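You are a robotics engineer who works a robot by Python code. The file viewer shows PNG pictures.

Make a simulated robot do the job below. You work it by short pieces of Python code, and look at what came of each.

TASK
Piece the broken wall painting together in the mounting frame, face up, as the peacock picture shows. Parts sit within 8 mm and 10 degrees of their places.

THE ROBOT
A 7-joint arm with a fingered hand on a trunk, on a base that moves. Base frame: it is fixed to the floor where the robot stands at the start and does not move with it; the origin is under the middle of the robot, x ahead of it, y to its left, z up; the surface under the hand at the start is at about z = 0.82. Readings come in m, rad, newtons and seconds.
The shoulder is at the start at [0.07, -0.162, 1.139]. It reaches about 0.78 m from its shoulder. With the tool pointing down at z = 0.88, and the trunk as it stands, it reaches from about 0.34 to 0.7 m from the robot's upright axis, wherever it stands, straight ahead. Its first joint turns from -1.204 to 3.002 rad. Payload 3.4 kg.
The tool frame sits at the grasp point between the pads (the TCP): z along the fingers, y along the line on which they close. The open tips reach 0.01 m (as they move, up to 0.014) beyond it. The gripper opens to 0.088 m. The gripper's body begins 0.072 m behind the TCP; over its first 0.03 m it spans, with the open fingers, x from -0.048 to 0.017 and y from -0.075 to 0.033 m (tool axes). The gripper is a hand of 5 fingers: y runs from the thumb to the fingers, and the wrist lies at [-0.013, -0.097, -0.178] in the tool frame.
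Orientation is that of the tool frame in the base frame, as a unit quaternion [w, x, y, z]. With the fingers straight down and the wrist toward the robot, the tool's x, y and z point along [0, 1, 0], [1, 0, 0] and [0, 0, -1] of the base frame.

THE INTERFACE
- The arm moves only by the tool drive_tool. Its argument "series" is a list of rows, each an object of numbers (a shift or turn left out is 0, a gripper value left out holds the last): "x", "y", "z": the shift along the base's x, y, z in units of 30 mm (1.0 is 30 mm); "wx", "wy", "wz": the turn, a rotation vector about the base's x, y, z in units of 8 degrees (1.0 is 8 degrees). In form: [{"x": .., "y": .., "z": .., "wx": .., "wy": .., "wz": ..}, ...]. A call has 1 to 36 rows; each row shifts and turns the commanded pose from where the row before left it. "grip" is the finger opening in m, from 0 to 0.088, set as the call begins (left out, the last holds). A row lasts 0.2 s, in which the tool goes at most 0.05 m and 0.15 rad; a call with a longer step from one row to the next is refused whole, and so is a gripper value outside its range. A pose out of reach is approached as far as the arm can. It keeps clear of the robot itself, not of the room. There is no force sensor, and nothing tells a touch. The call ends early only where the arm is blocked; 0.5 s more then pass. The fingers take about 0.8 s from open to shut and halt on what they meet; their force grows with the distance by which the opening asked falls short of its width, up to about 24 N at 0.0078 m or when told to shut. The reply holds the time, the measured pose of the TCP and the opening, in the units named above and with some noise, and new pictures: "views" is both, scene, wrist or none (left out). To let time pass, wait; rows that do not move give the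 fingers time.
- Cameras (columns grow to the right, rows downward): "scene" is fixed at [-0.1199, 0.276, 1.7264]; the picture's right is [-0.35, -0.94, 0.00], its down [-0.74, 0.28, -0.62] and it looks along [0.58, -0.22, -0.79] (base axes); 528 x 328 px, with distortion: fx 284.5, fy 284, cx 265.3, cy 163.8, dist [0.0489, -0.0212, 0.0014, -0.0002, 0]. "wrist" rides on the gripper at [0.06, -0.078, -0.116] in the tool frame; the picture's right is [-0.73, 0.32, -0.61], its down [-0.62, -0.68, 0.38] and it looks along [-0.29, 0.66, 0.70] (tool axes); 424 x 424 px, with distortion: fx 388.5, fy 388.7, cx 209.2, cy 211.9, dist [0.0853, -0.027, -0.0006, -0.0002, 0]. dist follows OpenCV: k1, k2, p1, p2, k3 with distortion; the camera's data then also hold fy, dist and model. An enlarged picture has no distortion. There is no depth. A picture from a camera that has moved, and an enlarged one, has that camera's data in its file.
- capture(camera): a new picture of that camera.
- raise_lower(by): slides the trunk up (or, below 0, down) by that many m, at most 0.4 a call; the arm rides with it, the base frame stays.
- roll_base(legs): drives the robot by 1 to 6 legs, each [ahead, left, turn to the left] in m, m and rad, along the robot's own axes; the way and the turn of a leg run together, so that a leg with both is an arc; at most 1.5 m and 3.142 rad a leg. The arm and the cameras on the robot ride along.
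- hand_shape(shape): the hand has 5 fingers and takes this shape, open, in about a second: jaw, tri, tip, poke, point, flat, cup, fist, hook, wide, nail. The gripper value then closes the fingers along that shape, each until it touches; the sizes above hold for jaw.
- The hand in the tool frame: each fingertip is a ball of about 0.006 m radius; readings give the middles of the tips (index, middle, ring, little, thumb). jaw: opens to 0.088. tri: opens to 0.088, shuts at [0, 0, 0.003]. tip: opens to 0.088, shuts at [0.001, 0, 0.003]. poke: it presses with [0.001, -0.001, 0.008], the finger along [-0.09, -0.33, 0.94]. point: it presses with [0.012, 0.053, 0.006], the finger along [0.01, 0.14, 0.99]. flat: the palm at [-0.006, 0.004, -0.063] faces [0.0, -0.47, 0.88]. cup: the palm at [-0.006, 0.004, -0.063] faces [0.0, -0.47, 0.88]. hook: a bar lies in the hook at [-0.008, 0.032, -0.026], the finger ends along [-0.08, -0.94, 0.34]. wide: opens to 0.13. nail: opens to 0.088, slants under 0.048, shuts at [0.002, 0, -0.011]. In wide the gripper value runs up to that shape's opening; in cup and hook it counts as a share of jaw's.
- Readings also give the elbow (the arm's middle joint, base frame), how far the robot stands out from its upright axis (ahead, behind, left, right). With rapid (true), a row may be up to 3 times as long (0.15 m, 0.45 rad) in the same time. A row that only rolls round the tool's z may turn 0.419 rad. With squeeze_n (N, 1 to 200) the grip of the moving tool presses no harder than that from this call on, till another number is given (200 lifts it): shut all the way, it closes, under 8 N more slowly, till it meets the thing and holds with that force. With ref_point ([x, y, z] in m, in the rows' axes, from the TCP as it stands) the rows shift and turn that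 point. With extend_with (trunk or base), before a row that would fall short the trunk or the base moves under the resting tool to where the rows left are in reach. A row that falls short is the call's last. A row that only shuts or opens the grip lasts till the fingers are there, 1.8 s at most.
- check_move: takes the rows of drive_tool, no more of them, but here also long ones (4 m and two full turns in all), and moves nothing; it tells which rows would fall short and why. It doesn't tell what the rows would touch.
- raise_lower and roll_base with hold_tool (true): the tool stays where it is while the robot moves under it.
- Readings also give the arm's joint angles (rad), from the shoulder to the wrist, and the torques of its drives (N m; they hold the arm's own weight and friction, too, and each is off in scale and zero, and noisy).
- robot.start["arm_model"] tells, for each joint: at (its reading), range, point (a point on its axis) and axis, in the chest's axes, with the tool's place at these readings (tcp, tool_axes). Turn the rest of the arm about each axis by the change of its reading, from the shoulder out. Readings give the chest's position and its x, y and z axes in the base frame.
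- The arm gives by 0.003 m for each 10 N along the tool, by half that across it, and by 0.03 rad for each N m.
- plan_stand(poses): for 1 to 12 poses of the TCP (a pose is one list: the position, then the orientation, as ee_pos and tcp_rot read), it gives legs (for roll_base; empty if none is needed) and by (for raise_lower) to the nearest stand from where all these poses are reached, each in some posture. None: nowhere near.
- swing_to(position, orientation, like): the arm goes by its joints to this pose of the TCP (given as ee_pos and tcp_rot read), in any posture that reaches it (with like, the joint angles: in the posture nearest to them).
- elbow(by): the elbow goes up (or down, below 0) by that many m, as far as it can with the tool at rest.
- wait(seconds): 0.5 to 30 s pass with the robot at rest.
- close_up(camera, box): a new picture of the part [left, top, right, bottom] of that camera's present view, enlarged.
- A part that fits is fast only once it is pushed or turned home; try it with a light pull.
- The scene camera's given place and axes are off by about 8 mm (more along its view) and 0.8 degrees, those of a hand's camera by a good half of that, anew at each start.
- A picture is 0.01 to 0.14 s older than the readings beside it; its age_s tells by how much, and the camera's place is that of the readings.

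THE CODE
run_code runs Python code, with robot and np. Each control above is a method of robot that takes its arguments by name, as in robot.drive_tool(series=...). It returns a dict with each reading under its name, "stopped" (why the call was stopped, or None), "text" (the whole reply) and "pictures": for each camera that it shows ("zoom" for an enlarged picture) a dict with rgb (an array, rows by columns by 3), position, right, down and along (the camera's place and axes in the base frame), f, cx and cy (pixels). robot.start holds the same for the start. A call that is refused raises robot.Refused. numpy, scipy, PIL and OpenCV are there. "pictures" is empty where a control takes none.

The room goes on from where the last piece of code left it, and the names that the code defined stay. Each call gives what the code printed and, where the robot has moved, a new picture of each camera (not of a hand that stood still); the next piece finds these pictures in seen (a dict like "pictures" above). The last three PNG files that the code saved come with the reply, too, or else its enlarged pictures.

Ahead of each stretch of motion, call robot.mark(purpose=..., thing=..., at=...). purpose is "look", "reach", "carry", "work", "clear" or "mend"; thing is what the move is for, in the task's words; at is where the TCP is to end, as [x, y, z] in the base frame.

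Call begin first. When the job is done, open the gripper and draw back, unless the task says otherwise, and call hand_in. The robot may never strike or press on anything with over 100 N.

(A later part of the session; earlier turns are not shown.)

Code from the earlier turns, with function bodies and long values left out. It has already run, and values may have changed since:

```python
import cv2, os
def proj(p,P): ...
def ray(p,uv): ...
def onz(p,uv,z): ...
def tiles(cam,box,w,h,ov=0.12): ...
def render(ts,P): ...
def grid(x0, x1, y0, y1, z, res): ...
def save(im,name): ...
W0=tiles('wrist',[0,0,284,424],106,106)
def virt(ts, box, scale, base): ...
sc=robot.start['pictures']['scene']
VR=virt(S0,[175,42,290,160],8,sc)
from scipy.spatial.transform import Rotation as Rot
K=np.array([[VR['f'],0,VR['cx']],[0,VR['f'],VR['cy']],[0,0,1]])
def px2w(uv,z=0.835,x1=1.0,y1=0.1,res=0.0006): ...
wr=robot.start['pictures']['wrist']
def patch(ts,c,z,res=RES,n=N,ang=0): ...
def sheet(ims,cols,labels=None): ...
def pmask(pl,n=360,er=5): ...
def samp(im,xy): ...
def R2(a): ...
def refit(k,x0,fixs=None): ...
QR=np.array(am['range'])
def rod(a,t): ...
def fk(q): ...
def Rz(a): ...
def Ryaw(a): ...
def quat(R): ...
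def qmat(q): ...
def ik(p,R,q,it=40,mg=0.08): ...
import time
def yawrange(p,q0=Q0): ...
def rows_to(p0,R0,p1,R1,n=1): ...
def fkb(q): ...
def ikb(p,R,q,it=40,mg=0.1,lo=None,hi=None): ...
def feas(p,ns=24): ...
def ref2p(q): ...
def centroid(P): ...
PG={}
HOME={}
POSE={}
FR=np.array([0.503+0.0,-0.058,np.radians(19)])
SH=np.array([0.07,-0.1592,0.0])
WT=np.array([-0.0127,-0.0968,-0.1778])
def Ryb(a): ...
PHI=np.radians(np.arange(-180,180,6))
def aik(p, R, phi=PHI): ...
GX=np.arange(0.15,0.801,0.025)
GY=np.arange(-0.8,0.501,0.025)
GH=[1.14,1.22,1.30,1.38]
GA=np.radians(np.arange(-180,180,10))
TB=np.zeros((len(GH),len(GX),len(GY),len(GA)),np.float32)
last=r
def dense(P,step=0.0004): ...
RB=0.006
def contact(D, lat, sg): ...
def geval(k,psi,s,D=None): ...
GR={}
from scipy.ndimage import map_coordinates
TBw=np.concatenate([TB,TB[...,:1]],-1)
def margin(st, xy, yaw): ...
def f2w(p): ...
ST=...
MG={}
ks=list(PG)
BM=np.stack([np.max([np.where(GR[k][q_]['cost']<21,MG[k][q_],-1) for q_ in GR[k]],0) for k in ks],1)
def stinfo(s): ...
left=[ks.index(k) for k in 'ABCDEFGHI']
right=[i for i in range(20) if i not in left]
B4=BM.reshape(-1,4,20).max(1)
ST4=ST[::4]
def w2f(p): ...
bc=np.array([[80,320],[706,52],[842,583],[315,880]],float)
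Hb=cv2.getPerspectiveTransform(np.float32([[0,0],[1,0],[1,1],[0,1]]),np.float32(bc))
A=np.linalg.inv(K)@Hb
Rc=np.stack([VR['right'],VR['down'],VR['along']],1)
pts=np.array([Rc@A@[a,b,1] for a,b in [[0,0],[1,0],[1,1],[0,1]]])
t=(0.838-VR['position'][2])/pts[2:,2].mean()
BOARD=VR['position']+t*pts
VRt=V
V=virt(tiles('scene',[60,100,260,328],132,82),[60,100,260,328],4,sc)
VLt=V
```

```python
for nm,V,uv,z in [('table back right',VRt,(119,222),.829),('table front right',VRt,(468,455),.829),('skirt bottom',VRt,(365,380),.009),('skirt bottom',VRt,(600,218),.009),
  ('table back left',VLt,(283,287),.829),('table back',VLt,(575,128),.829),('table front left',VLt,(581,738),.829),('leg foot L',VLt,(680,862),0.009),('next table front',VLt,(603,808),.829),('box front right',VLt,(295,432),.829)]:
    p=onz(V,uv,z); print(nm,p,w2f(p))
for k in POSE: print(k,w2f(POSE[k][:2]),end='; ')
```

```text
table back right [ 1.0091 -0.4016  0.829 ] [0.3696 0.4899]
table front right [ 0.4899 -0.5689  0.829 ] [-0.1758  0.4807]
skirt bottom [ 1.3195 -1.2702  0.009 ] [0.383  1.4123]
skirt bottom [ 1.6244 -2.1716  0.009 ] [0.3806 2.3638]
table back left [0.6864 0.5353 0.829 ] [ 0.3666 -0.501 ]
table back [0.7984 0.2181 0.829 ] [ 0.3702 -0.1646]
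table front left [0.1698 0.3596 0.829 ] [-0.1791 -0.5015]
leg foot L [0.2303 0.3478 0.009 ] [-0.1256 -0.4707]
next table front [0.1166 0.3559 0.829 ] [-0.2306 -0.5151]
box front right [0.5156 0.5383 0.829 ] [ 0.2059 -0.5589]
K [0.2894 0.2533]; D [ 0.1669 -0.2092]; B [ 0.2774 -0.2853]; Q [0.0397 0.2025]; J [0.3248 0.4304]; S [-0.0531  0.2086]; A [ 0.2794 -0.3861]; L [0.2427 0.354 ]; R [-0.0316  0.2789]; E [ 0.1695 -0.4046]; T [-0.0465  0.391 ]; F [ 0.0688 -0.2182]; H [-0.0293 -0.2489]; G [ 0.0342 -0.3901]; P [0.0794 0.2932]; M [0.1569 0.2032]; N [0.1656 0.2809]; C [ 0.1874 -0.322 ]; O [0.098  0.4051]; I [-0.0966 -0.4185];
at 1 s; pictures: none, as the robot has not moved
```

```python
LEGS=np.array([[-0.14,-0.468],[-0.14,0.452],[-0.19,-0.55]])
def legclear(v,u): return np.hypot(LEGS[:,0]-v,LEGS[:,1]-u).min()-0.262-0.028
# hand spheres (tool frame)
HS=np.array([[0,0.038,0,.012],[0,-0.038,0,.012],[0.003,0.04,-0.04,.016],[-0.012,0.04,-0.04,.016],[0,-0.04,-0.04,.018],[0.003,0.02,-0.075,.02],[-0.033,0.02,-0.07,.018],[-0.028,-0.005,-0.045,.015],
 [0,-0.045,-0.085,.028],[-0.013,-0.03,-0.11,.04],[-0.013,-0.065,-0.14,.042],[-0.013,-0.097,-0.178,.05],[0.06,-0.078,-0.116,.03]])
bn=np.cross(BOARD[1]-BOARD[0],BOARD[3]-BOARD[0]); bn/=np.linalg.norm(bn)
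def obsdist(P,r):
    P=np.atleast_2d(P); vu=w2f(P); dw=0.385-vu[:,0]-r
    e1=BOARD[1]-BOARD[0]; e2=BOARD[3]-BOARD[0]; d=P-BOARD[0]
    a=np.clip(d@e1/(e1@e1),0,1); b=np.clip(d@e2/(e2@e2),0,1)
    db=np.linalg.norm(d-a[:,None]*e1-b[:,None]*e2,axis=1)-r-0.005
    return dw.min(),db.min()
def handclear(p,R): return obsdist(p+HS[:,:3]@R.T,HS[:,3])
HC={}
for k in PG:
    HC[k]={q_:min(handclear(np.r_[POSE[k][:2],0.845],Ryaw(POSE[k][2]+g['psi']))) for q_,g in GR[k].items()}
    if min(HC[k].values())<0.03: print(k,{a:round(b,3) for a,b in HC[k].items()})
ST=np.array([[*f2w([v,-u]),np.radians(hd),ih] for v in np.arange(-.52,-.23,.02) for u in np.arange(-.5,.3,.03) if legclear(v,u)>0.02 for hd in range(-30,81,10) for ih in range(4)])
MP={};ML={}
for k in PG:
    MP[k]={};ML[k]={};MG[k]={}
    for q_,g in GR[k].items():
        MP[k][q_]=margin(ST,POSE[k][:2],POSE[k][2]+g['psi']); ML[k][q_]=margin(ST,f2w(HOME[k]),FR[2]+g['psi'])
        MG[k][q_]=np.minimum(MP[k][q_],ML[k][q_]) if (HC[k][q_]>0.002 and g['cost']<23) else np.full(len(ST),-1)
    b=max(MG[k],key=lambda q_:MG[k][q_].max())
    print(k,{q_:round(float(m.max()),2) for q_,m in MG[k].items()},stinfo(ST[MG[k][b].argmax()]))
BM=np.stack([np.max(list(MG[k].values()),0) for k in ks],1); B4=BM.reshape(-1,4,20).max(1); ST4=ST[::4]
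for nm,grp in (('left',left),('right',right)):
    sc_=np.sort(B4[:,grp],1)
    for drop in (0,1,2,3):
        i=sc_[:,drop].argmax(); print(nm,drop,stinfo(ST4[i]),' '.join(f'{ks[j]}{B4[i,j]:.2f}' for j in grp))
    idx=np.argsort(-(B4[:,grp]>0.15).sum(1))[:1500]; Bg=B4[:,grp]; best=[]
    for i in idx:
        v=np.maximum(Bg[i],Bg).min(1); j=v.argmax(); best.append((v[j],i,j))
    best.sort(reverse=True)
    for v,i,j in best[:3]: print('pair',round(v,2),stinfo(ST4[i]),[ks[g] for g in grp if B4[i,g]>=v],'|',stinfo(ST4[j]),[ks[g] for g in grp if B4[j,g]>=v])
```

```text
K {0: np.float64(-0.031), 90: np.float64(0.04), 180: np.float64(-0.033), -90: np.float64(-0.033)}
D {0: np.float64(-0.005), 90: np.float64(0.044), 180: np.float64(0.016), -90: np.float64(0.039)}
B {0: np.float64(0.029), 90: np.float64(0.012), 180: np.float64(-0.027), -90: np.float64(-0.006)}
J {0: np.float64(0.004), 90: np.float64(-0.018), 180: np.float64(-0.086), -90: np.float64(-0.026)}
A {0: np.float64(0.049), 90: np.float64(-0.039), 180: np.float64(-0.015), -90: np.float64(0.052)}
L {0: np.float64(-0.005), 90: np.float64(0.053), 180: np.float64(0.087), -90: np.float64(0.084)}
M {0: np.float64(0.053), 90: np.float64(0.01), 180: np.float64(0.034), -90: np.float64(0.039)}
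C {0: np.float64(0.028), 90: np.float64(0.08), 180: np.float64(0.084), -90: np.float64(0.079)}
K {0: -1.0, 90: 0.92, 180: -1.0, -90: -1.0} xy 0.31,-0.29 (v -0.26 u 0.16) hd 60 h 1.38
D {0: -1.0, 90: 0.35, 180: 0.29, -90: 0.58} xy -0.03,0.13 (v -0.44 u -0.35) hd 60 h 1.22
B {0: 0.48, 90: -1.0, 180: -1.0, -90: -1.0} xy 0.00,0.11 (v -0.42 u -0.32) hd 60 h 1.3
Q {0: 0.7, 90: 0.82, 180: 0.42, -90: 0.33} xy 0.16,-0.25 (v -0.38 u 0.07) hd 40 h 1.38
J {0: 0.44, 90: -1.0, 180: -1.0, -90: -1.0} xy 0.31,-0.23 (v -0.24 u 0.10) hd 60 h 1.38
S {0: 0.57, 90: 0.46, 180: 0.23, -90: 0.26} xy 0.06,-0.38 (v -0.52 u 0.16) hd 70 h 1.38
A {0: 0.39, 90: -1.0, 180: -1.0, -90: 0.47} xy -0.08,0.15 (v -0.48 u -0.38) hd 60 h 1.14
L {0: -1.0, 90: 0.63, 180: 0.64, -90: -0.02} xy 0.31,-0.23 (v -0.24 u 0.10) hd 60 h 1.38
R {0: 0.51, 90: 0.36, 180: 0.19, -90: 0.47} xy 0.07,-0.34 (v -0.50 u 0.13) hd 30 h 1.38
E {0: -0.12, 90: 0.31, 180: 0.31, -90: 0.01} xy 0.15,0.04 (v -0.30 u -0.20) hd 40 h 1.3
T {0: 0.6, 90: 0.68, 180: 0.28, -90: 0.0} xy 0.11,-0.27 (v -0.44 u 0.07) hd 30 h 1.3
F {0: 0.22, 90: 0.44, 180: 0.63, -90: 0.18} xy 0.26,-0.34 (v -0.32 u 0.19) hd 80 h 1.38
H {0: -1.0, 90: 0.19, 180: 0.48, -90: 0.41} xy 0.27,-0.31 (v -0.30 u 0.16) hd 70 h 1.38
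G {0: 0.32, 90: 0.67, 180: 0.29, -90: -0.03} xy 0.04,-0.07 (v -0.44 u -0.14) hd 50 h 1.38
P {0: 0.56, 90: 0.67, 180: 0.43, -90: 0.05} xy 0.04,-0.13 (v -0.46 u -0.08) hd 50 h 1.38
M {0: 0.44, 90: 0.17, 180: 0.48, -90: 0.14} xy 0.19,-0.27 (v -0.36 u 0.10) hd 80 h 1.38
N {0: 0.48, 90: 0.2, 180: 0.52, -90: 0.19} xy 0.20,-0.36 (v -0.38 u 0.19) hd 80 h 1.38
C {0: -0.25, 90: -0.26, 180: 0.27, -90: 0.43} xy -0.07,0.12 (v -0.48 u -0.35) hd 50 h 1.22
O {0: 0.52, 90: 0.48, 180: 0.35, -90: 0.12} xy 0.25,-0.06 (v -0.24 u -0.08) hd 0 h 1.38
I {0: -0.0, 90: 0.02, 180: 0.33, -90: 0.64} xy -0.08,0.15 (v -0.48 u -0.38) hd 40 h 1.38
left 0 xy 0.04,0.06 (v -0.40 u -0.26) hd 40 h 1.14 A0.11 B0.23 C0.25 D0.16 E0.09 F0.27 G0.44 H0.22 I0.31
left 1 xy 0.03,0.09 (v -0.40 u -0.29) hd 40 h 1.14 A0.18 B0.24 C0.26 D0.22 E0.07 F0.32 G0.35 H0.24 I0.36
left 2 xy 0.00,0.11 (v -0.42 u -0.32) hd 40 h 1.14 A0.06 B0.30 C0.24 D0.23 E-0.04 F0.36 G0.25 H0.27 I0.47
left 3 xy -0.01,0.08 (v -0.44 u -0.29) hd 50 h 1.14 A0.17 B0.33 C0.28 D0.37 E-0.03 F0.37 G0.27 H0.33 I-1.00
pair 0.26 xy 0.08,0.01 (v -0.38 u -0.20) hd 40 h 1.14 ['E', 'G', 'I'] | xy -0.04,0.10 (v -0.46 u -0.32) hd 50 h 1.14 ['A', 'B', 'C', 'D', 'F', 'H']
pair 0.26 xy -0.04,0.10 (v -0.46 u -0.32) hd 50 h 1.14 ['A', 'B', 'C', 'D', 'F', 'H'] | xy 0.08,0.01 (v -0.38 u -0.20) hd 40 h 1.14 ['E', 'G', 'I']
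pair 0.26 xy 0.05,-0.03 (v -0.42 u -0.17) hd 50 h 1.14 ['E', 'G', 'I'] | xy -0.04,0.10 (v -0.46 u -0.32) hd 50 h 1.14 ['A', 'B', 'C', 'D', 'F', 'H']
right 0 xy 0.21,-0.32 (v -0.36 u 0.16) hd 40 h 1.14 K0.71 Q0.71 J0.05 S0.30 L0.29 R0.19 T0.48 P0.16 M0.09 N0.15 O0.29
right 1 xy 0.20,-0.11 (v -0.30 u -0.05) hd 30 h 1.14 K0.52 Q0.66 J-0.45 S0.41 L0.47 R0.30 T0.43 P0.45 M0.29 N0.27 O0.28
right 2 xy 0.24,-0.09 (v -0.26 u -0.05) hd 20 h 1.14 K0.59 Q0.77 J-0.15 S0.42 L0.33 R0.33 T0.45 P0.45 M0.40 N0.17 O0.37
right 3 xy 0.26,-0.09 (v -0.24 u -0.05) hd 20 h 1.14 K0.65 Q0.71 J-0.00 S0.41 L0.38 R0.32 T0.44 P0.45 M0.44 N0.16 O0.40
pair 0.31 xy 0.30,-0.20 (v -0.24 u 0.07) hd 50 h 1.14 ['K', 'Q', 'J', 'L', 'P', 'N'] | xy 0.24,-0.09 (v -0.26 u -0.05) hd 20 h 1.14 ['K', 'Q', 'S', 'L', 'R', 'T', 'P', 'M', 'O']
pair 0.31 xy 0.26,-0.09 (v -0.24 u -0.05) hd 20 h 1.14 ['K', 'Q', 'S', 'L', 'R', 'T', 'P', 'M', 'O'] | xy 0.30,-0.20 (v -0.24 u 0.07) hd 50 h 1.14 ['K', 'Q', 'J', 'L', 'P', 'N']
pair 0.31 xy 0.26,-0.09 (v -0.24 u -0.05) hd 10 h 1.14 ['K', 'Q', 'S', 'L', 'R', 'T', 'P', 'M', 'O'] | xy 0.30,-0.20 (v -0.24 u 0.07) hd 50 h 1.14 ['K', 'Q', 'J', 'L', 'P', 'N']
at 1 s; pictures: none, as the robot has not moved
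```

```python
def aikw(st,p,yaw,phi=np.radians(np.arange(-110,111,5))):
    Rb=Rz(st[2]); pc=Rb.T@(np.array(p)-[st[0],st[1],st[3]]); q,m,el=aik(pc[None],Ryaw(yaw-st[2])[None],phi)
    return q[0],m[0],el[0]
def best_q(st,p,yaw):
    q,m,el=aikw(st,p,yaw); i=np.unravel_index(m.argmax(),m.shape); return q[i],m[i],el[i[0]]
def report(st,keys,thr=0.1):
    for k in keys:
        for q_,g in GR[k].items():
            if HC[k][q_]<0.002: continue
            a=best_q(st,np.r_[POSE[k][:2],.85],POSE[k][2]+g['psi']); b=best_q(st,np.r_[f2w(HOME[k]),.85],FR[2]+g['psi'])
            if min(a[1],b[1])>thr: print(k,q_,'cost %.0f'%g['cost'],'%.2f %.2f'%(a[1],b[1]),a[0].round(1),b[0].round(1))
for grp,opts in (('ABCDFH',None),('EGI',None),('KQSLRTPMO',None),('JN',None),('KQSLRTPMON',None)):
    v=BM[:,[ks.index(k) for k in grp]].min(1)
    for ih in range(4):
        i=np.where(ST[:,3]==ih,v,-9).argmax(); print(grp,round(v[i],2),stinfo(ST[i]))
report([-0.04,0.10,np.radians(50),1.22],'ABCDFHGI')
```

```text
ABCDFH 0.03 xy -0.07,0.12 (v -0.48 u -0.35) hd 50 h 1.14
ABCDFH -0.03 xy 0.08,0.01 (v -0.38 u -0.20) hd 50 h 1.22
ABCDFH 0.01 xy 0.13,0.03 (v -0.32 u -0.20) hd 40 h 1.3
ABCDFH -1.0 xy -0.15,0.25 (v -0.52 u -0.50) hd -30 h 1.38
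EGI 0.1 xy 0.02,-0.01 (v -0.44 u -0.20) hd 40 h 1.14
EGI 0.2 xy 0.03,-0.04 (v -0.44 u -0.17) hd 50 h 1.22
EGI 0.26 xy 0.05,-0.03 (v -0.42 u -0.17) hd 50 h 1.3
EGI 0.13 xy 0.15,0.04 (v -0.30 u -0.20) hd 30 h 1.38
KQSLRTPMO -0.02 xy 0.18,-0.05 (v -0.30 u -0.11) hd 30 h 1.14
KQSLRTPMO 0.02 xy 0.19,-0.39 (v -0.40 u 0.22) hd 60 h 1.22
KQSLRTPMO 0.22 xy 0.25,-0.06 (v -0.24 u -0.08) hd 20 h 1.3
KQSLRTPMO 0.24 xy 0.27,-0.12 (v -0.24 u -0.02) hd 20 h 1.38
JN 0.04 xy 0.16,-0.41 (v -0.44 u 0.22) hd 80 h 1.14
JN 0.04 xy 0.18,-0.46 (v -0.44 u 0.28) hd 50 h 1.22
JN 0.24 xy 0.29,-0.17 (v -0.24 u 0.04) hd 30 h 1.3
JN 0.31 xy 0.30,-0.20 (v -0.24 u 0.07) hd 50 h 1.38
KQSLRTPMON -0.02 xy 0.18,-0.05 (v -0.30 u -0.11) hd 30 h 1.14
KQSLRTPMON 0.02 xy 0.19,-0.39 (v -0.40 u 0.22) hd 60 h 1.22
KQSLRTPMON 0.16 xy 0.26,-0.09 (v -0.24 u -0.05) hd 20 h 1.3
KQSLRTPMON 0.24 xy 0.27,-0.12 (v -0.24 u -0.02) hd 20 h 1.38
B 0 cost 12 0.37 0.49 [ 1.3  0.6 -1.8  0.7  1.  -1.   1.6] [-0.7  0.8  0.7  1.7  0.9 -0.9  0.2]
C 180 cost 11 0.27 0.22 [ 1.4  0.8 -1.9  1.4  0.8 -1.1  1.9] [ 1.4  0.5  2.2  1.5 -2.1 -1.2  2. ]
C -90 cost 13 0.66 0.37 [ 1.2  1.  -1.8  1.  -0.8  0.7  2. ] [ 1.2 -0.   2.1  2.1 -0.8 -0.8 -0.3]
D 90 cost 9 0.20 0.38 [ 1.4  0.   2.   0.8 -2.4 -1.2  1.9] [-0.4  1.4 -0.1  1.1  2.4 -1.  -1.7]
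D -90 cost 9 0.78 0.46 [ 1.   1.2 -1.6  1.2 -0.9  0.6  2. ] [ 1.4  0.1  2.1  1.5 -2.1 -0.7  1.2]
F 0 cost 13 0.18 0.30 [ 1.4 -0.2  2.   1.3 -2.2 -1.2  2. ] [-0.8  0.6  0.7  2.2  0.4 -1.1  0.7]
F 90 cost 10 0.12 0.19 [ 1.1  1.3 -1.8  2.   0.5 -1.3  2.1] [-1.   1.2  0.6  1.5  2.1 -1.2 -1.8]
H 180 cost 15 0.32 0.17 [-0.7  1.4 -0.1  2.2  0.6 -0.5  0.7] [ 1.4  0.4  2.2  1.4 -2.2 -1.2  2. ]
H -90 cost 16 0.36 0.44 [ 1.1  1.3 -1.7  1.7  2.1 -1.1 -1.8] [ 1.3  0.   2.1  2.  -1.  -0.6 -0.2]
G 90 cost 14 0.52 0.13 [ 1.3  1.  -2.   2.   0.4 -0.8  1.4] [-1.   1.1  0.7  1.2  2.1 -1.3 -1.9]
I 180 cost 10 0.18 0.23 [ 1.3  0.9 -2.2  2.3  0.1 -1.1  1.7] [ 1.4  0.7  2.2  1.2 -2.3 -1.2  1.9]
I -90 cost 6 0.60 0.54 [ 1.3  0.9 -1.9  1.9  1.8 -0.7 -1.1] [ 1.   0.3  2.   1.9 -0.9 -0.9 -0.2]
at 1 s; pictures: none, as the robot has not moved
```

```python
wrap=lambda x:(x+np.pi)%(2*np.pi)-np.pi
def aik2(p,R,phi=PHI):
    q,m,el=aik(p,R,phi); qa=q.copy(); qa[...,0]=(q[...,0]+np.pi+1.5)%(2*np.pi)-1.5; qa[...,1]=np.pi-q[...,1]; qa[...,2]=wrap(q[...,2]+np.pi)
    q[...,0]=(q[...,0]+1.5)%(2*np.pi)-1.5
    q=np.concatenate([q,qa],2)
    m=np.minimum(q-QR[:,0],QR[:,1]-q).min(-1); m=np.minimum(m,q[...,3]-0.35)
    d=np.linalg.norm(p+R@WT-SH,axis=1); m[d>0.572]=-1
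    m[(el[...,2]<p[:,2:3]+0.10)|((el[...,1]>-0.15)&(el[...,0]<0.22))]=-1
    n=len(p); return q.reshape(n,-1,7),m.reshape(n,-1),np.repeat(el,4,1)
def toch(st,P,Y):
    Rb=Rz(st[2]); return (np.array(P)-[st[0],st[1],st[3]])@Rb,np.array([Ryaw(y-st[2]) for y in Y])
def dp(st,P,Y,phi=np.radians(np.arange(-180,180,8)),lim=0.45,q0=None):
    q,m,el=aik2(*toch(st,P,Y),phi); v=m[0].copy(); bp=[]
    if q0 is not None: v[abs(q[0]-q0).max(1)>0.3]=-1
    for i in range(1,len(q)):
        a=np.nonzero(v>0)[0]; b=np.nonzero(m[i]>0)[0]; nv=np.full(len(v),-1.); pb=np.zeros(len(v),int)
        if len(a)==0 or len(b)==0: return -1,None
        D=abs(q[i-1][a][:,None]-q[i][b][None]).max(-1); S=np.where(D<lim,v[a][:,None]-D*1e-3,-1)
        nv[b]=np.minimum(S.max(0),m[i][b]); pb[b]=a[S.argmax(0)]; v=nv; bp.append(pb)
    j=v.argmax(); val=v[j]; idx=[j]
    for pb in bp[::-1]: j=pb[j]; idx.append(j)
    return val,q[np.arange(len(q)),idx[::-1]]
def carry_dp(st,k,q_):
    g=GR[k][q_]; a0=POSE[k][2]+g['psi']; d=wrap(FR[2]-POSE[k][2]); out=(-1,None,d)
    for dd in ([d] if abs(d)<2.3 else [d,d-2*np.pi*np.sign(d)]):
        n=int(max(8,abs(dd)/0.17)); s=np.linspace(0,1,n)
        P=np.c_[POSE[k][:2]+s[:,None]*(f2w(HOME[k])-POSE[k][:2]),0.85+0.03*np.sin(np.pi*s)]
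        v,qq=dp(st,P,a0+dd*s)
        if v>out[0]: out=(v,qq,dd)
    return out
def report(st,keys,thr=0.05):
    print('stand',st)
    for k in keys:
        for q_,g in GR[k].items():
            if HC[k][q_]<0.002: continue
            v,qq,dd=carry_dp(st,k,q_)
            if v>thr: print(k,q_,'cost %.0f'%g['cost'],'m %.2f d %.0f'%(v,np.degrees(dd)),qq[0].round(1),qq[-1].round(1))
t0=time.time()
report([-0.04,0.10,np.radians(50),1.22],'ABCDEFGHI')
report([0.05,-0.03,np.radians(50),1.3],'ABCDEFGHI')
report([0.26,-0.09,np.radians(20),1.35],'JKLMNOPQRST')
print(time.time()-t0)
```

```text
stand [-0.04, 0.1, np.float64(0.8726646259971648), 1.22]
B 0 cost 12 m 0.26 d 33 [ 1.1  0.   1.2  0.7 -1.3 -0.9  0.6] [ 1.6  0.6  2.3  1.7 -0.8 -1.1 -2.2]
C 180 cost 11 m 0.10 d 200 [ 1.6 -0.2  2.4  1.4  2.   0.2  2.4] [ 1.7  0.7  2.4  1.5  0.5  0.9 -0.8]
C -90 cost 13 m 0.19 d -160 [ 1.5  0.2  2.3  1.  -1.2 -1.2 -2.2] [ 1.5  0.3  2.3  2.1 -0.4 -0.5 -1. ]
D 90 cost 9 m 0.06 d 190 [ 1.4  0.   2.1  0.8 -2.5 -1.2  1.9] [ 1.6  0.8  2.5  1.1 -1.8 -1.4 -2.8]
D -90 cost 9 m 0.17 d -170 [ 1.6  0.4  2.4  1.2 -1.3 -1.2 -2.3] [ 1.  -0.   1.5  1.5 -1.5 -1.2  1. ]
F 90 cost 10 m 0.05 d 118 [ 1.5 -0.3  2.3  2.   2.8  0.7  1.6] [ 1.7  0.8  2.4  1.5  1.2  1.3 -0.1]
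F 180 cost 8 m 0.09 d 118 [1.7 0.2 2.4 1.8 2.2 1.3 0.5] [ 1.7  0.6  2.5  1.4  0.6  1.2 -0.6]
G 90 cost 14 m 0.39 d 39 [ 0.6  1.  -1.1  2.   0.5 -1.   0.9] [ 0.1  1.7 -1.4  1.2  0.2  1.   0.6]
G 180 cost 11 m 0.05 d 39 [ 1.6 -0.1  2.5  1.3  1.3  1.3  0.2] [ 1.5  0.8  2.4  1.1  0.5  1.2 -0.8]
G -90 cost 8 m 0.06 d 39 [ 1.6 -0.3  2.5  1.1  0.6  1.3 -0.5] [ 1.8  0.6  2.4  1.8  0.7 -0.1 -2.3]
H 0 cost 28 m 0.11 d -226 [ 1.7 -0.3  2.4  1.7  0.7  0.9 -1. ] [1.9 0.9 2.4 2.  2.4 1.1 0.4]
H 180 cost 15 m 0.08 d 134 [-0.6  1.5 -0.2  2.2  0.4 -0.5  0.8] [-1.1  1.8  0.   1.4 -1.   1.2  0.1]
H -90 cost 16 m 0.16 d -226 [ 0.6  1.3 -1.1  1.7 -1.2  1.2  1.4] [-0.4  1.7 -0.6  2.   0.9 -1.2  2.8]
stand [0.05, -0.03, np.float64(0.8726646259971648), 1.3]
C 180 cost 11 m 0.33 d 200 [ 1.2  0.3 -2.1  0.9  0.9 -1.1  2.1] [ 1.1  1.3 -2.1  1.8  1.9 -1.  -2.4]
D 180 cost 15 m 0.16 d 190 [ 1.2  0.8 -2.1  1.5  0.5 -1.   2. ] [ 1.3  0.8 -2.4  1.1  2.3 -1.3 -2.8]
D -90 cost 9 m 0.06 d -170 [ 1.4  0.8 -2.4  1.2 -2.6 -0.1 -2. ] [ 1.4  0.8 -2.4  1.5 -1.7  1.3  0. ]
E 180 cost 9 m 0.07 d 106 [ 1.2  0.2 -2.4  0.4  0.   0.6  1.8] [ 1.2  1.2 -2.2  1.2 -1.1  1.2  0.2]
F 180 cost 8 m 0.34 d 118 [ 0.4  1.  -1.   1.8  0.5 -0.7  0.6] [ 1.1  1.2 -2.   1.6  2.  -1.1 -2.3]
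F -90 cost 7 m 0.07 d 118 [ 1.2  0.6 -2.1  1.   2.5 -1.1 -2.2] [ 1.4  0.9 -2.5  2.   1.1 -1.3 -2.9]
G 90 cost 14 m 0.36 d 39 [ 0.7  0.5 -1.3  1.6  0.3 -1.   1.1] [-0.7  0.8  0.5  1.7  1.6 -1.1 -1.4]
G 180 cost 11 m 0.26 d 39 [ 1.2  0.3 -1.9  0.8  2.4 -0.9 -1.8] [ 1.1  1.3 -2.   1.5  2.  -1.2 -2.6]
H 0 cost 28 m 0.16 d -226 [ 1.4  0.4 -2.3  1.3  2.  -1.2 -2.6] [-0.6  0.   0.6  2.2  0.2 -1.   0.2]
H 180 cost 15 m 0.30 d 134 [ 0.1  0.8 -0.8  2.   0.2 -0.9  0.7] [ 1.3  1.2 -2.2  1.6  2.  -1.1 -2.5]
I 180 cost 10 m 0.20 d 135 [ 0.   0.  -0.6  1.8 -0.2 -1.2  0.4] [ 0.2  1.5 -1.2  1.6  1.8 -1.2 -2.7]
I -90 cost 6 m 0.07 d 135 [ 1.1  0.4 -1.8  1.4  1.7 -0.6 -0.9] [ 1.3  1.3 -2.5  2.1  0.8 -1.3 -2.9]
stand [0.26, -0.09, np.float64(0.3490658503988659), 1.35]
K 90 cost 7 m 0.48 d 53 [ 0.6  0.7 -0.9  0.8  1.7 -0.7 -1.1] [ 0.4  0.4 -1.2  1.7  0.9 -0.9 -0.6]
L 90 cost 14 m 0.32 d 186 [ 1.2  0.7 -2.2  1.   1.1 -1.   2.4] [ 1.1  0.7 -2.2  1.9  0.7 -0.2 -0. ]
L 180 cost 9 m 0.42 d 186 [ 0.3  0.9 -0.7  1.2  0.5 -0.6  0.8] [ 1.1  0.4 -2.1  1.6  1.8 -0.9 -1.9]
M 0 cost 12 m 0.30 d -86 [ 0.5  0.9 -0.9  1.2  1.8 -1.1 -1.8] [-0.6  0.1 -0.8  1.9 -0.9 -0.9  0.8]
M 90 cost 12 m 0.15 d -86 [ 1.2  0.5 -2.4  0.9 -0.9  1.2  0.2] [-0.2  0.4 -0.9  2.  -2.6  1.1  2.4]
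M 180 cost 12 m 0.07 d -86 [ 1.3  0.5 -2.4  1.6 -2.1  1.2 -0.1] [ 1.2 -0.2 -2.5  1.6 -1.1  0.7  1.4]
N 0 cost 9 m 0.29 d -94 [ 0.7  0.9 -1.4  0.8  2.3 -1.1 -2.1] [-0.9  0.3 -0.4  2.1 -0.6 -0.7  0.8]
N 90 cost 16 m 0.09 d -94 [ 1.2  0.5 -2.5  0.7 -0.9  1.3 -0.1] [-0.4  0.7 -0.5  2.1 -2.2  0.9  2. ]
N 180 cost 11 m 0.10 d -94 [ 1.2  0.7 -2.3  1.5 -2.2  1.2 -0.3] [ 0.8  0.7 -1.9  1.9 -1.8  1.1  1.4]
O 0 cost 15 m 0.28 d -14 [-0.4  0.8  0.2  1.4  1.3 -0.6 -0.7] [-0.7  0.1 -0.8  2.  -1.  -1.1  1.1]
O 180 cost 8 m 0.19 d -14 [ 1.1  0.8 -2.3  0.8 -1.1  1.2 -0.3] [ 1.   0.2 -2.2  1.7 -1.6  1.   1.6]
P 90 cost 14 m 0.38 d 131 [-0.3 -0.   0.5  1.9 -0.2 -1.   0.5] [-0.4  0.9 -0.5  2.   1.1 -0.8 -1.1]
P 180 cost 4 m 0.27 d 131 [ 0.1  1.2 -0.9  1.4  2.2 -0.7 -1.8] [ 1.1  0.5 -2.3  1.8  1.5 -1.1 -2.1]
Q 0 cost 14 m 0.16 d 70 [-0.5  0.   0.1  2.  -0.6 -1.3  1.2] [-0.3  0.4 -0.5  2.  -0.2 -1.   0.6]
Q 90 cost 12 m 0.54 d 70 [-0.6  0.9 -0.2  1.9  0.8 -0.5 -0.2] [ 0.5  0.8 -1.3  1.7  1.4 -0.8 -1.2]
Q 180 cost 13 m 0.35 d 70 [ 0.8  1.1 -1.8  1.6  2.1 -0.7 -2. ] [ 1.2  0.4 -2.2  1.4  1.9 -1.1 -2.2]
R 0 cost 14 m 0.34 d -97 [-0.2  1.3 -0.7  1.6  2.  -0.8 -2.1] [-0.6  0.1 -0.2  2.1 -0.3 -0.8  0.4]
R 90 cost 11 m 0.32 d -97 [ 1.   1.1 -2.1  1.7  1.6 -1.1 -2.5] [-0.2  0.7 -0.5  1.9  1.  -0.9 -0.9]
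S 0 cost 11 m 0.31 d -87 [-0.2  1.2 -0.9  1.8  1.8 -0.7 -1.8] [-0.4  0.1 -0.7  1.9 -0.5 -1.   0.6]
S 90 cost 12 m 0.31 d -87 [ 0.9  1.  -2.   1.8  1.4 -1.1 -2.3] [ 0.2  0.4 -1.   1.8  0.8 -1.  -0.7]
T 0 cost 8 m 0.24 d 33 [-0.6  0.2  0.9  1.7  0.9 -0.9 -0.6] [-0.5  0.1 -0.7  1.9 -0.6 -0.9  0.6]
T 90 cost 5 m 0.36 d 33 [-0.7  1.   0.2  1.3  2.1 -1.  -2. ] [ 0.   0.4 -1.   1.9  0.6 -1.  -0.6]
T 180 cost 7 m 0.32 d 33 [ 1.   1.2 -2.2  1.3 -1.2  1.   0.2] [ 1.1 -0.1 -2.2  1.4 -1.3  1.1  1.2]
0.46185755729675293
at 1 s; pictures: none, as the robot has not moved
```

```python
_aik2=aik2
def aik2(p,R,phi=PHI):
    q,m,el=_aik2(p,R,phi); m=m.copy(); m[(q[...,5]>0.0)|(q[...,2]>1.3)|(q[...,1]>1.9)]=-1
    return q,m,el
GX=np.arange(0.0,0.801,0.025); GY=np.arange(-0.85,0.501,0.025); GH=[1.2,1.27,1.34,1.41]
t0=time.time(); TB=np.zeros((len(GH),len(GX),len(GY),len(GA)),np.float32)
for ih,h in enumerate(GH):
  X,Y=np.meshgrid(GX,GY,indexing='ij'); P=np.stack([X.ravel(),Y.ravel(),np.full(X.size,0.85-h)],1)
  for ia,a in enumerate(GA):
    q,m,el=aik2(P,np.tile(Ryaw(a),(len(P),1,1)),np.radians(np.arange(-180,180,12))); TB[ih,:,:,ia]=m.max(1).reshape(X.shape)
TBw=np.concatenate([TB,TB[...,:1]],-1); print(time.time()-t0)
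ST=np.array([[*f2w([v,-u]),np.radians(hd),ih] for v in np.arange(-.52,-.23,.02) for u in np.arange(-.5,.3,.03) if legclear(v,u)>0.02 for hd in range(-10,101,10) for ih in range(4)])
DD={}
for k in PG:
    MG[k]={}
    for q_,g in GR[k].items():
        d=wrap(FR[2]-POSE[k][2]); a0=POSE[k][2]+g['psi']; best=np.full(len(ST),-1.)
        MP[k][q_]=margin(ST,POSE[k][:2],a0); ML[k][q_]=margin(ST,f2w(HOME[k]),FR[2]+g['psi'])
        if HC[k][q_]>0.002 and g['cost']<23:
          for dd in ([d] if abs(d)<2.3 else [d,d-2*np.pi*np.sign(d)]):
            best=np.maximum(best,np.min([margin(ST,POSE[k][:2]+s*(f2w(HOME[k])-POSE[k][:2]),a0+s*dd) for s in np.linspace(0,1,7)],0))
        MG[k][q_]=best
    b=max(MG[k],key=lambda q_:MG[k][q_].max())
    print(k,{q_:round(float(m.max()),2) for q_,m in MG[k].items()},stinfo(ST[MG[k][b].argmax()]))
BM=np.stack([np.max(list(MG[k].values()),0) for k in ks],1); B4=BM.reshape(-1,4,20).max(1); ST4=ST[::4]
for nm,grp in (('left',left),('right',right)):
  for B,SS in ((BM,ST),(B4,ST4)):
    sc_=np.sort(B[:,grp],1)
    for drop in (0,1,2,3):
        i=sc_[:,drop].argmax(); print(nm,drop,stinfo(SS[i]),' '.join(f'{ks[j]}{B[i,j]:.2f}' for j in grp))
```

```text
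15.37768292427063
K {0: -1.0, 90: 0.9, 180: -1.0, -90: -1.0} xy 0.26,-0.34 (v -0.32 u 0.19) hd 70 h 1.34
D {0: -1.0, 90: 0.26, 180: 0.46, -90: 0.5} xy 0.28,-0.14 (v -0.24 u 0.01) hd 100 h 1.41
B {0: 0.55, 90: -1.0, 180: -1.0, -90: -1.0} xy 0.03,0.09 (v -0.40 u -0.29) hd 70 h 1.34
Q {0: 0.79, 90: 0.88, 180: 0.63, -90: 0.33} xy 0.22,-0.10 (v -0.28 u -0.05) hd 30 h 1.41
J {0: 0.43, 90: -1.0, 180: -1.0, -90: -1.0} xy 0.32,-0.26 (v -0.24 u 0.13) hd 50 h 1.41
S {0: 0.61, 90: 0.84, 180: 0.42, -90: 0.29} xy 0.26,-0.34 (v -0.32 u 0.19) hd 80 h 1.41
A {0: 0.41, 90: -1.0, 180: -1.0, -90: 0.45} xy -0.12,0.23 (v -0.50 u -0.47) hd 70 h 1.2
L {0: -1.0, 90: 0.53, 180: 0.65, -90: 0.2} xy 0.29,-0.24 (v -0.26 u 0.10) hd 60 h 1.41
R {0: 0.6, 90: 0.75, 180: 0.4, -90: 0.28} xy 0.29,-0.30 (v -0.28 u 0.16) hd 60 h 1.41
E {0: -0.06, 90: 0.39, 180: 0.62, -90: 0.18} xy 0.24,-0.09 (v -0.26 u -0.05) hd 70 h 1.34
T {0: 0.67, 90: 0.69, 180: 0.41, -90: 0.15} xy 0.08,-0.31 (v -0.48 u 0.10) hd 40 h 1.34
F {0: 0.2, 90: 0.53, 180: 0.77, -90: 0.47} xy 0.18,-0.05 (v -0.30 u -0.11) hd 70 h 1.41
H {0: -1.0, 90: 0.35, 180: 0.68, -90: 0.54} xy 0.19,-0.02 (v -0.28 u -0.14) hd 60 h 1.41
G {0: 0.39, 90: 0.7, 180: 0.74, -90: 0.22} xy 0.24,-0.03 (v -0.24 u -0.11) hd 70 h 1.41
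P {0: 0.46, 90: 0.74, 180: 0.52, -90: 0.34} xy 0.18,0.01 (v -0.28 u -0.17) hd 20 h 1.41
M {0: 0.49, 90: 0.46, 180: 0.4, -90: 0.22} xy 0.26,-0.09 (v -0.24 u -0.05) hd 30 h 1.41
N {0: 0.5, 90: 0.32, 180: 0.28, -90: 0.26} xy 0.30,-0.20 (v -0.24 u 0.07) hd 20 h 1.41
C {0: 0.19, 90: 0.06, 180: 0.44, -90: 0.42} xy 0.09,-0.02 (v -0.38 u -0.17) hd 70 h 1.41
O {0: 0.51, 90: 0.58, 180: 0.29, -90: 0.23} xy 0.31,-0.29 (v -0.26 u 0.16) hd 40 h 1.41
I {0: 0.26, 90: 0.16, 180: 0.54, -90: 0.59} xy -0.10,0.20 (v -0.48 u -0.44) hd 40 h 1.34
left 0 xy 0.16,0.01 (v -0.30 u -0.17) hd 50 h 1.34 A0.19 B0.19 C0.19 D0.27 E0.29 F0.54 G0.57 H0.41 I0.20
left 1 xy 0.11,0.02 (v -0.34 u -0.20) hd 50 h 1.34 A-1.00 B0.30 C0.25 D0.30 E0.30 F0.53 G0.41 H0.39 I0.30
left 2 xy 0.19,-0.08 (v -0.30 u -0.08) hd 70 h 1.41 A-1.00 B-0.85 C0.33 D0.40 E0.33 F0.73 G0.50 H0.64 I0.32
left 3 xy 0.26,-0.21 (v -0.28 u 0.07) hd 100 h 1.41 A-1.00 B-1.00 C0.36 D0.37 E-0.49 F0.63 G0.49 H0.51 I0.44
left 0 xy 0.11,0.05 (v -0.34 u -0.23) hd 50 h 1.2 A0.25 B0.31 C0.37 D0.27 E0.30 F0.49 G0.43 H0.41 I0.28
left 1 xy 0.14,0.00 (v -0.32 u -0.17) hd 60 h 1.2 A0.37 B0.24 C0.33 D0.35 E0.38 F0.65 G0.49 H0.53 I0.32
left 2 xy 0.17,-0.02 (v -0.30 u -0.14) hd 60 h 1.2 A0.35 B0.18 C0.31 D0.44 E0.36 F0.71 G0.62 H0.65 I0.39
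left 3 xy 0.22,-0.23 (v -0.32 u 0.07) hd 90 h 1.2 A-0.30 B-0.04 C0.21 D0.42 E0.47 F0.65 G0.47 H0.54 I0.41
right 0 xy 0.30,-0.20 (v -0.24 u 0.07) hd 40 h 1.34 K0.74 Q0.43 J0.37 S0.46 L0.50 R0.44 T0.34 P0.36 M0.30 N0.31 O0.40
right 1 xy 0.32,-0.26 (v -0.24 u 0.13) hd 50 h 1.41 K0.78 Q0.66 J0.43 S0.62 L0.59 R0.67 T0.44 P0.44 M0.40 N0.24 O0.48
right 2 xy 0.32,-0.26 (v -0.24 u 0.13) hd 50 h 1.41 K0.78 Q0.66 J0.43 S0.62 L0.59 R0.67 T0.44 P0.44 M0.40 N0.24 O0.48
right 3 xy 0.31,-0.29 (v -0.26 u 0.16) hd 60 h 1.41 K0.82 Q0.62 J0.38 S0.68 L0.61 R0.75 T0.44 P0.51 M0.39 N0.22 O0.44
right 0 xy 0.29,-0.24 (v -0.26 u 0.10) hd 50 h 1.2 K0.75 Q0.69 J0.32 S0.59 L0.56 R0.69 T0.38 P0.49 M0.36 N0.32 O0.37
right 1 xy 0.32,-0.26 (v -0.24 u 0.13) hd 50 h 1.2 K0.78 Q0.66 J0.43 S0.62 L0.59 R0.67 T0.44 P0.44 M0.40 N0.31 O0.48
right 2 xy 0.32,-0.26 (v -0.24 u 0.13) hd 50 h 1.2 K0.78 Q0.66 J0.43 S0.62 L0.59 R0.67 T0.44 P0.44 M0.40 N0.31 O0.48
right 3 xy 0.26,-0.09 (v -0.24 u -0.05) hd 30 h 1.2 K0.64 Q0.85 J-0.10 S0.51 L0.51 R0.57 T0.45 P0.55 M0.49 N0.32 O0.39
at 1 s; pictures: none, as the robot has not moved
```

```python
for h in (1.27,1.33,1.39): report([0.135,0.015,np.radians(55),h],'ABCDEFGHI',0.12)
print(w2f(np.array([0.135,0.015])),legclear(*w2f(np.array([0.135,0.015]))))
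```

```text
stand [0.135, 0.015, np.float64(0.9599310885968813), 1.27]
A 0 cost 9 m 0.16 d -55 [ 1.   0.6 -1.3  1.   1.3 -0.6 -0.1] [-0.7 -0.1  0.6  2.3  0.4 -1.1 -0. ]
B 90 cost 28 m 0.29 d 33 [ 1.   0.9 -1.5  1.4  1.  -0.5  0.5] [-0.9  0.7  0.6  1.8  1.6 -1.1 -1.3]
E 180 cost 9 m 0.14 d 106 [ 1.   0.7 -1.6  1.5  1.1 -0.5  0.1] [-0.8  1.7 -0.4  1.7  2.  -0.9 -2.9]
F 180 cost 8 m 0.29 d 118 [-0.4  0.5 -0.   2.2  0.4 -1.1  0.1] [-0.1  1.5 -0.9  2.   1.7 -1.  -2. ]
G 180 cost 11 m 0.12 d 39 [ 1.2  0.6 -1.8  1.6  1.9 -0.7 -1.2] [-0.8  1.7 -0.4  1.9  2.  -0.8 -2.5]
stand [0.135, 0.015, np.float64(0.9599310885968813), 1.33]
B 0 cost 12 m 0.18 d 33 [ 1.2  0.5 -2.2  1.   1.  -1.1  2.3] [ 0.5  1.4 -1.9  2.  -0.4 -1.   2.5]
B 90 cost 28 m 0.40 d 33 [ 0.6  0.7 -0.9  1.1  1.  -0.5  0. ] [-0.7  0.7  0.4  1.6  1.6 -1.  -1.5]
C 180 cost 11 m 0.17 d 200 [ 1.3  0.4 -2.3  1.4  0.8 -1.2  2.6] [-0.7  1.1 -0.2  1.9  1.4 -1.2 -2.2]
D 180 cost 15 m 0.26 d 190 [-0.1  0.   0.2  1.8 -0.3 -1.2  0.6] [ 1.1  1.1 -2.1  1.5  2.  -1.1 -2.5]
D -90 cost 9 m 0.15 d 190 [ 0.2  1.  -0.8  1.6  1.  -0.5 -0. ] [ 1.2  1.  -2.3  1.8  1.2 -1.3 -2.8]
E 180 cost 9 m 0.19 d 106 [ 0.8  0.6 -1.4  1.2  1.2 -0.5 -0.2] [-0.5  1.3 -0.5  1.5  1.7 -1.2 -2.8]
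F 180 cost 8 m 0.44 d 118 [-0.4  0.4 -0.1  2.   0.4 -0.9 -0. ] [ 0.1  1.3 -1.1  1.8  1.7 -1.  -2.1]
G 90 cost 14 m 0.24 d 39 [-0.1  0.1 -0.4  1.8 -0.2 -1.1  0.4] [-0.9  0.4  0.7  1.7  1.5 -1.2 -1.7]
G 180 cost 11 m 0.48 d 39 [ 1.   0.6 -1.8  1.4  1.9 -0.6 -1.3] [ 0.4  1.5 -1.6  1.7  1.8 -0.9 -2.5]
H 0 cost 28 m 0.19 d -226 [ 1.2  0.5 -2.2  1.7  1.8 -1.1 -2.2] [-1.  -0.   0.5  2.1  0.1 -0.7  0.4]
H 180 cost 15 m 0.27 d 134 [-0.6  0.  -0.   2.2  0.2 -0.9 -0.3] [-0.2  1.3 -0.8  1.8  1.5 -1.1 -2.3]
I 180 cost 10 m 0.24 d 135 [-0.1  0.1 -0.8  1.9 -0.4 -1.2  0.6] [-0.9  1.4 -0.4  1.8  1.7 -0.8 -2.6]
I -90 cost 6 m 0.13 d 135 [ 0.9  0.5 -1.8  1.7  1.1 -0.6 -0.4] [ 0.5  1.3 -2.   2.1  0.5 -1.3 -2.6]
stand [0.135, 0.015, np.float64(0.9599310885968813), 1.39]
B 90 cost 28 m 0.44 d 33 [ 0.5  0.4 -0.4  0.8  0.9 -0.6 -0.5] [-0.6  0.7  0.3  1.3  1.6 -1.  -1.7]
C 180 cost 11 m 0.25 d 200 [ 1.1  0.3 -2.3  1.1  0.8 -1.1  2.5] [-0.4  1.1 -0.6  1.7  1.4 -1.1 -2.3]
D 180 cost 15 m 0.36 d 190 [-0.1  0.1  0.1  1.6 -0.3 -1.   0.8] [ 0.8  1.  -1.9  1.2  2.  -1.1 -2.6]
D -90 cost 9 m 0.18 d 190 [ 0.1  0.8 -0.7  1.4  1.1 -0.4 -0.4] [ 1.1  0.8 -2.3  1.5  1.3 -1.1 -2.8]
E 90 cost 14 m 0.24 d 106 [ 0.4  0.  -0.6  0.9 -0.4 -1.2  1.5] [-0.7  0.8  0.3  1.1  1.9 -1.1 -2.2]
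F 90 cost 10 m 0.21 d 118 [-0.3 -0.  -0.1  1.7 -0.6 -1.2  1.2] [ 0.7  1.2 -2.3  1.7 -1.9 -0.5  2.6]
F 180 cost 8 m 0.68 d 118 [-0.3  0.5 -0.2  1.8  0.3 -0.7  0.1] [ 0.6  1.2 -1.8  1.6  1.9 -0.7 -2.3]
F -90 cost 7 m 0.15 d 118 [ 0.9  0.8 -1.8  1.2  2.2 -0.9 -2.1] [ 0.9  0.8 -2.4  1.9  0.9 -1.2 -2.5]
G 90 cost 14 m 0.32 d 39 [-0.   0.2 -0.5  1.6 -0.2 -0.9  0.5] [-0.8  0.5  0.5  1.5  1.6 -1.  -1.8]
G 180 cost 11 m 0.41 d 39 [ 0.9  0.4 -1.8  1.1  2.1 -0.6 -1.6] [-0.   1.2 -1.1  1.5  1.8 -0.9 -2.6]
H 0 cost 28 m 0.28 d -226 [ 1.1  0.4 -2.2  1.4  1.8 -1.1 -2.3] [-0.9 -0.   0.4  1.9  0.1 -0.5  0.4]
H 180 cost 15 m 0.53 d 134 [-0.5  0.2 -0.2  1.9  0.1 -0.7  0. ] [ 0.5  1.2 -1.7  1.6  1.7 -0.9 -2.5]
H -90 cost 16 m 0.13 d 134 [ 0.6  0.9 -1.5  1.6  1.6 -0.6 -1.4] [ 0.8  0.9 -2.3  1.9  0.7 -1.3 -2.6]
I 0 cost 12 m 0.13 d -225 [ 1.  -0.3 -2.4  0.7  2.2 -1.3 -2.6] [-0.9 -0.   0.8  1.7  1.3 -0.5 -1. ]
I 180 cost 10 m 0.33 d 135 [-0.1  0.1 -0.8  1.6 -0.5 -1.   0.7] [-0.5  1.2 -0.7  1.5  1.6 -0.9 -2.7]
I -90 cost 6 m 0.24 d 135 [ 0.7  0.4 -1.7  1.4  1.2 -0.6 -0.7] [ 0.5  1.1 -2.2  1.9  0.5 -1.1 -2.5]
[-0.3232 -0.1865] 0.04586700906375199
at 1 s; pictures: none, as the robot has not moved
```

```python
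import pickle
# nominal hand camera in the tool frame
Rcam=lambda p: Rot.from_matrix(np.stack([p['right'],p['down'],p['along']],1)).as_matrix()
CT_R=Rot.from_matrix(qmat(robot.start['tcp_rot']).T@Rcam(wr)).as_matrix(); CT_t=qmat(robot.start['tcp_rot']).T@(wr['position']-np.array(robot.start['ee_pos']))
print(CT_R.T,CT_t)
VIEWS=[]
def vstitch(ts,scale=3,W=424):
    b=ts[0]; p=dict(position=np.zeros(3),right=np.array([1.,0,0]),down=np.array([0,1.,0]),along=np.array([0,0,1.]),f=388.5*scale,cx=209.2*scale,cy=211.9*scale)
    n=int(W*scale); acc=np.zeros((n,n,3),np.float32); ws=np.zeros((n,n),np.float32)
    h,w=b['rgb'].shape[:2]; r1=np.minimum(np.arange(w)+1,w-np.arange(w)); wt=np.clip(np.minimum(r1[None],r1[:,None])/12,0,1).astype(np.float32)
    for t in ts:
        s=p['f']/t['f']; M=np.array([[s,0,p['cx']-s*t['cx']],[0,s,p['cy']-s*t['cy']]])
        w_=cv2.warpAffine(wt,M,(n,n)); acc+=cv2.warpAffine(t['rgb'],M,(n,n),flags=cv2.INTER_CUBIC,borderMode=cv2.BORDER_REPLICATE)*w_[...,None]; ws+=w_
    return dict(rgb=(acc/np.maximum(ws,1e-6)[...,None]).clip(0,255).astype(np.uint8),f=p['f'],cx=p['cx'],cy=p['cy'])
def snap(tag,ts=None,rd=None):
    ts=tiles('wrist',[0,0,424,424],150,150,ov=0.05) if ts is None else ts
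    v=vstitch(ts); v['Rc']=Rcam(ts[0]); v['pc']=ts[0]['position'].copy(); v['tag']=tag; v['rd']={a:b for a,b in (rd or last).items() if a!='pictures'}
    VIEWS.append(v); return v
snap('start',W0,robot.start); snap('tri')
def show(r): print({k:r[k] for k in ['stopped','time_s','ee_pos','tcp_rot','grip_width','joint angles','robot x, y, heading','chest position']})
def leg_to(x,y,h):
    bx,by,bh=last['robot x, y, heading']; d=R2(-bh)@(np.array([x,y])-[bx,by]); th=wrap(h-bh)
    V=np.eye(2) if abs(th)<1e-4 else np.array([[np.sin(th),np.cos(th)-1],[1-np.cos(th),np.sin(th)]])/th
    return [*map(float,np.linalg.solve(V,d)),float(th)]
robot.mark(purpose='reach',thing='fragment with the peacock tail',at=[0.496,0.172,0.90])
last=robot.raise_lower(by=0.23); show(last); snap('raised')
lg=leg_to(0.135,0.015,np.radians(55)); print(lg)
last=robot.roll_base(legs=[lg]); print(last['text']); v=snap('rolled'); save(v['rgb'],'v.png')
```

```text
[[-0.7253  0.3223 -0.6084]
 [-0.6234 -0.6823  0.3818]
 [-0.292   0.6562  0.6958]] [ 0.06   -0.0785 -0.114 ]
{'stopped': None, 'time_s': 4.2, 'ee_pos': [0.4424, -0.3222, 1.3838], 'tcp_rot': [-0.002, 0.706, 0.708, 0.001], 'grip_width': 0.0863, 'joint angles': [-0.021, 2.101, 0.304, 1.913, 1.859, -1.051, 0.52], 'robot x, y, heading': [0.0028, -0.0021, -0.002], 'chest position': [0.0002, -0.0031, 1.3688]}
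[0.13016529556907888, -0.04756277182712185, 0.9619310885968808]
time_s: 7.2
ee_pos: [0.65, 0.1922, 1.384]
tcp_rot: [-0.001, 0.301, 0.954, 0.0]
grip_width: 0.0863
shape: tri
fingertips: [[0.0075, 0.0488, 0.0021], [-0.0067, 0.05, 0.0034], [-0.0216, -0.0053, -0.0459], [-0.0301, -0.0067, -0.0524], [-0.0001, -0.0494, 0.0008]]
joint angles: [-0.023, 2.103, 0.307, 1.909, 1.861, -1.051, 0.518]
joint torques: [5.27, 8.91, 4.47, -2.2, -0.17, 0.44, 0.04]
elbow: [0.5364, -0.1433, 1.5318]
trunk travel left (down, up): [-0.856, 0.084]
robot x, y, heading: [0.1351, 0.0137, 0.957]
stands out: [0.506, 0.261, 0.261, 0.502]
chest position: [0.1342, 0.0164, 1.3701]
chest axes: [[0.5744, 0.8186, 0.0003], [-0.8186, 0.5743, 0.0025], [0.0018, -0.0017, 1.0]]
at 7 s; pictures: scene, wrist, v.png
```

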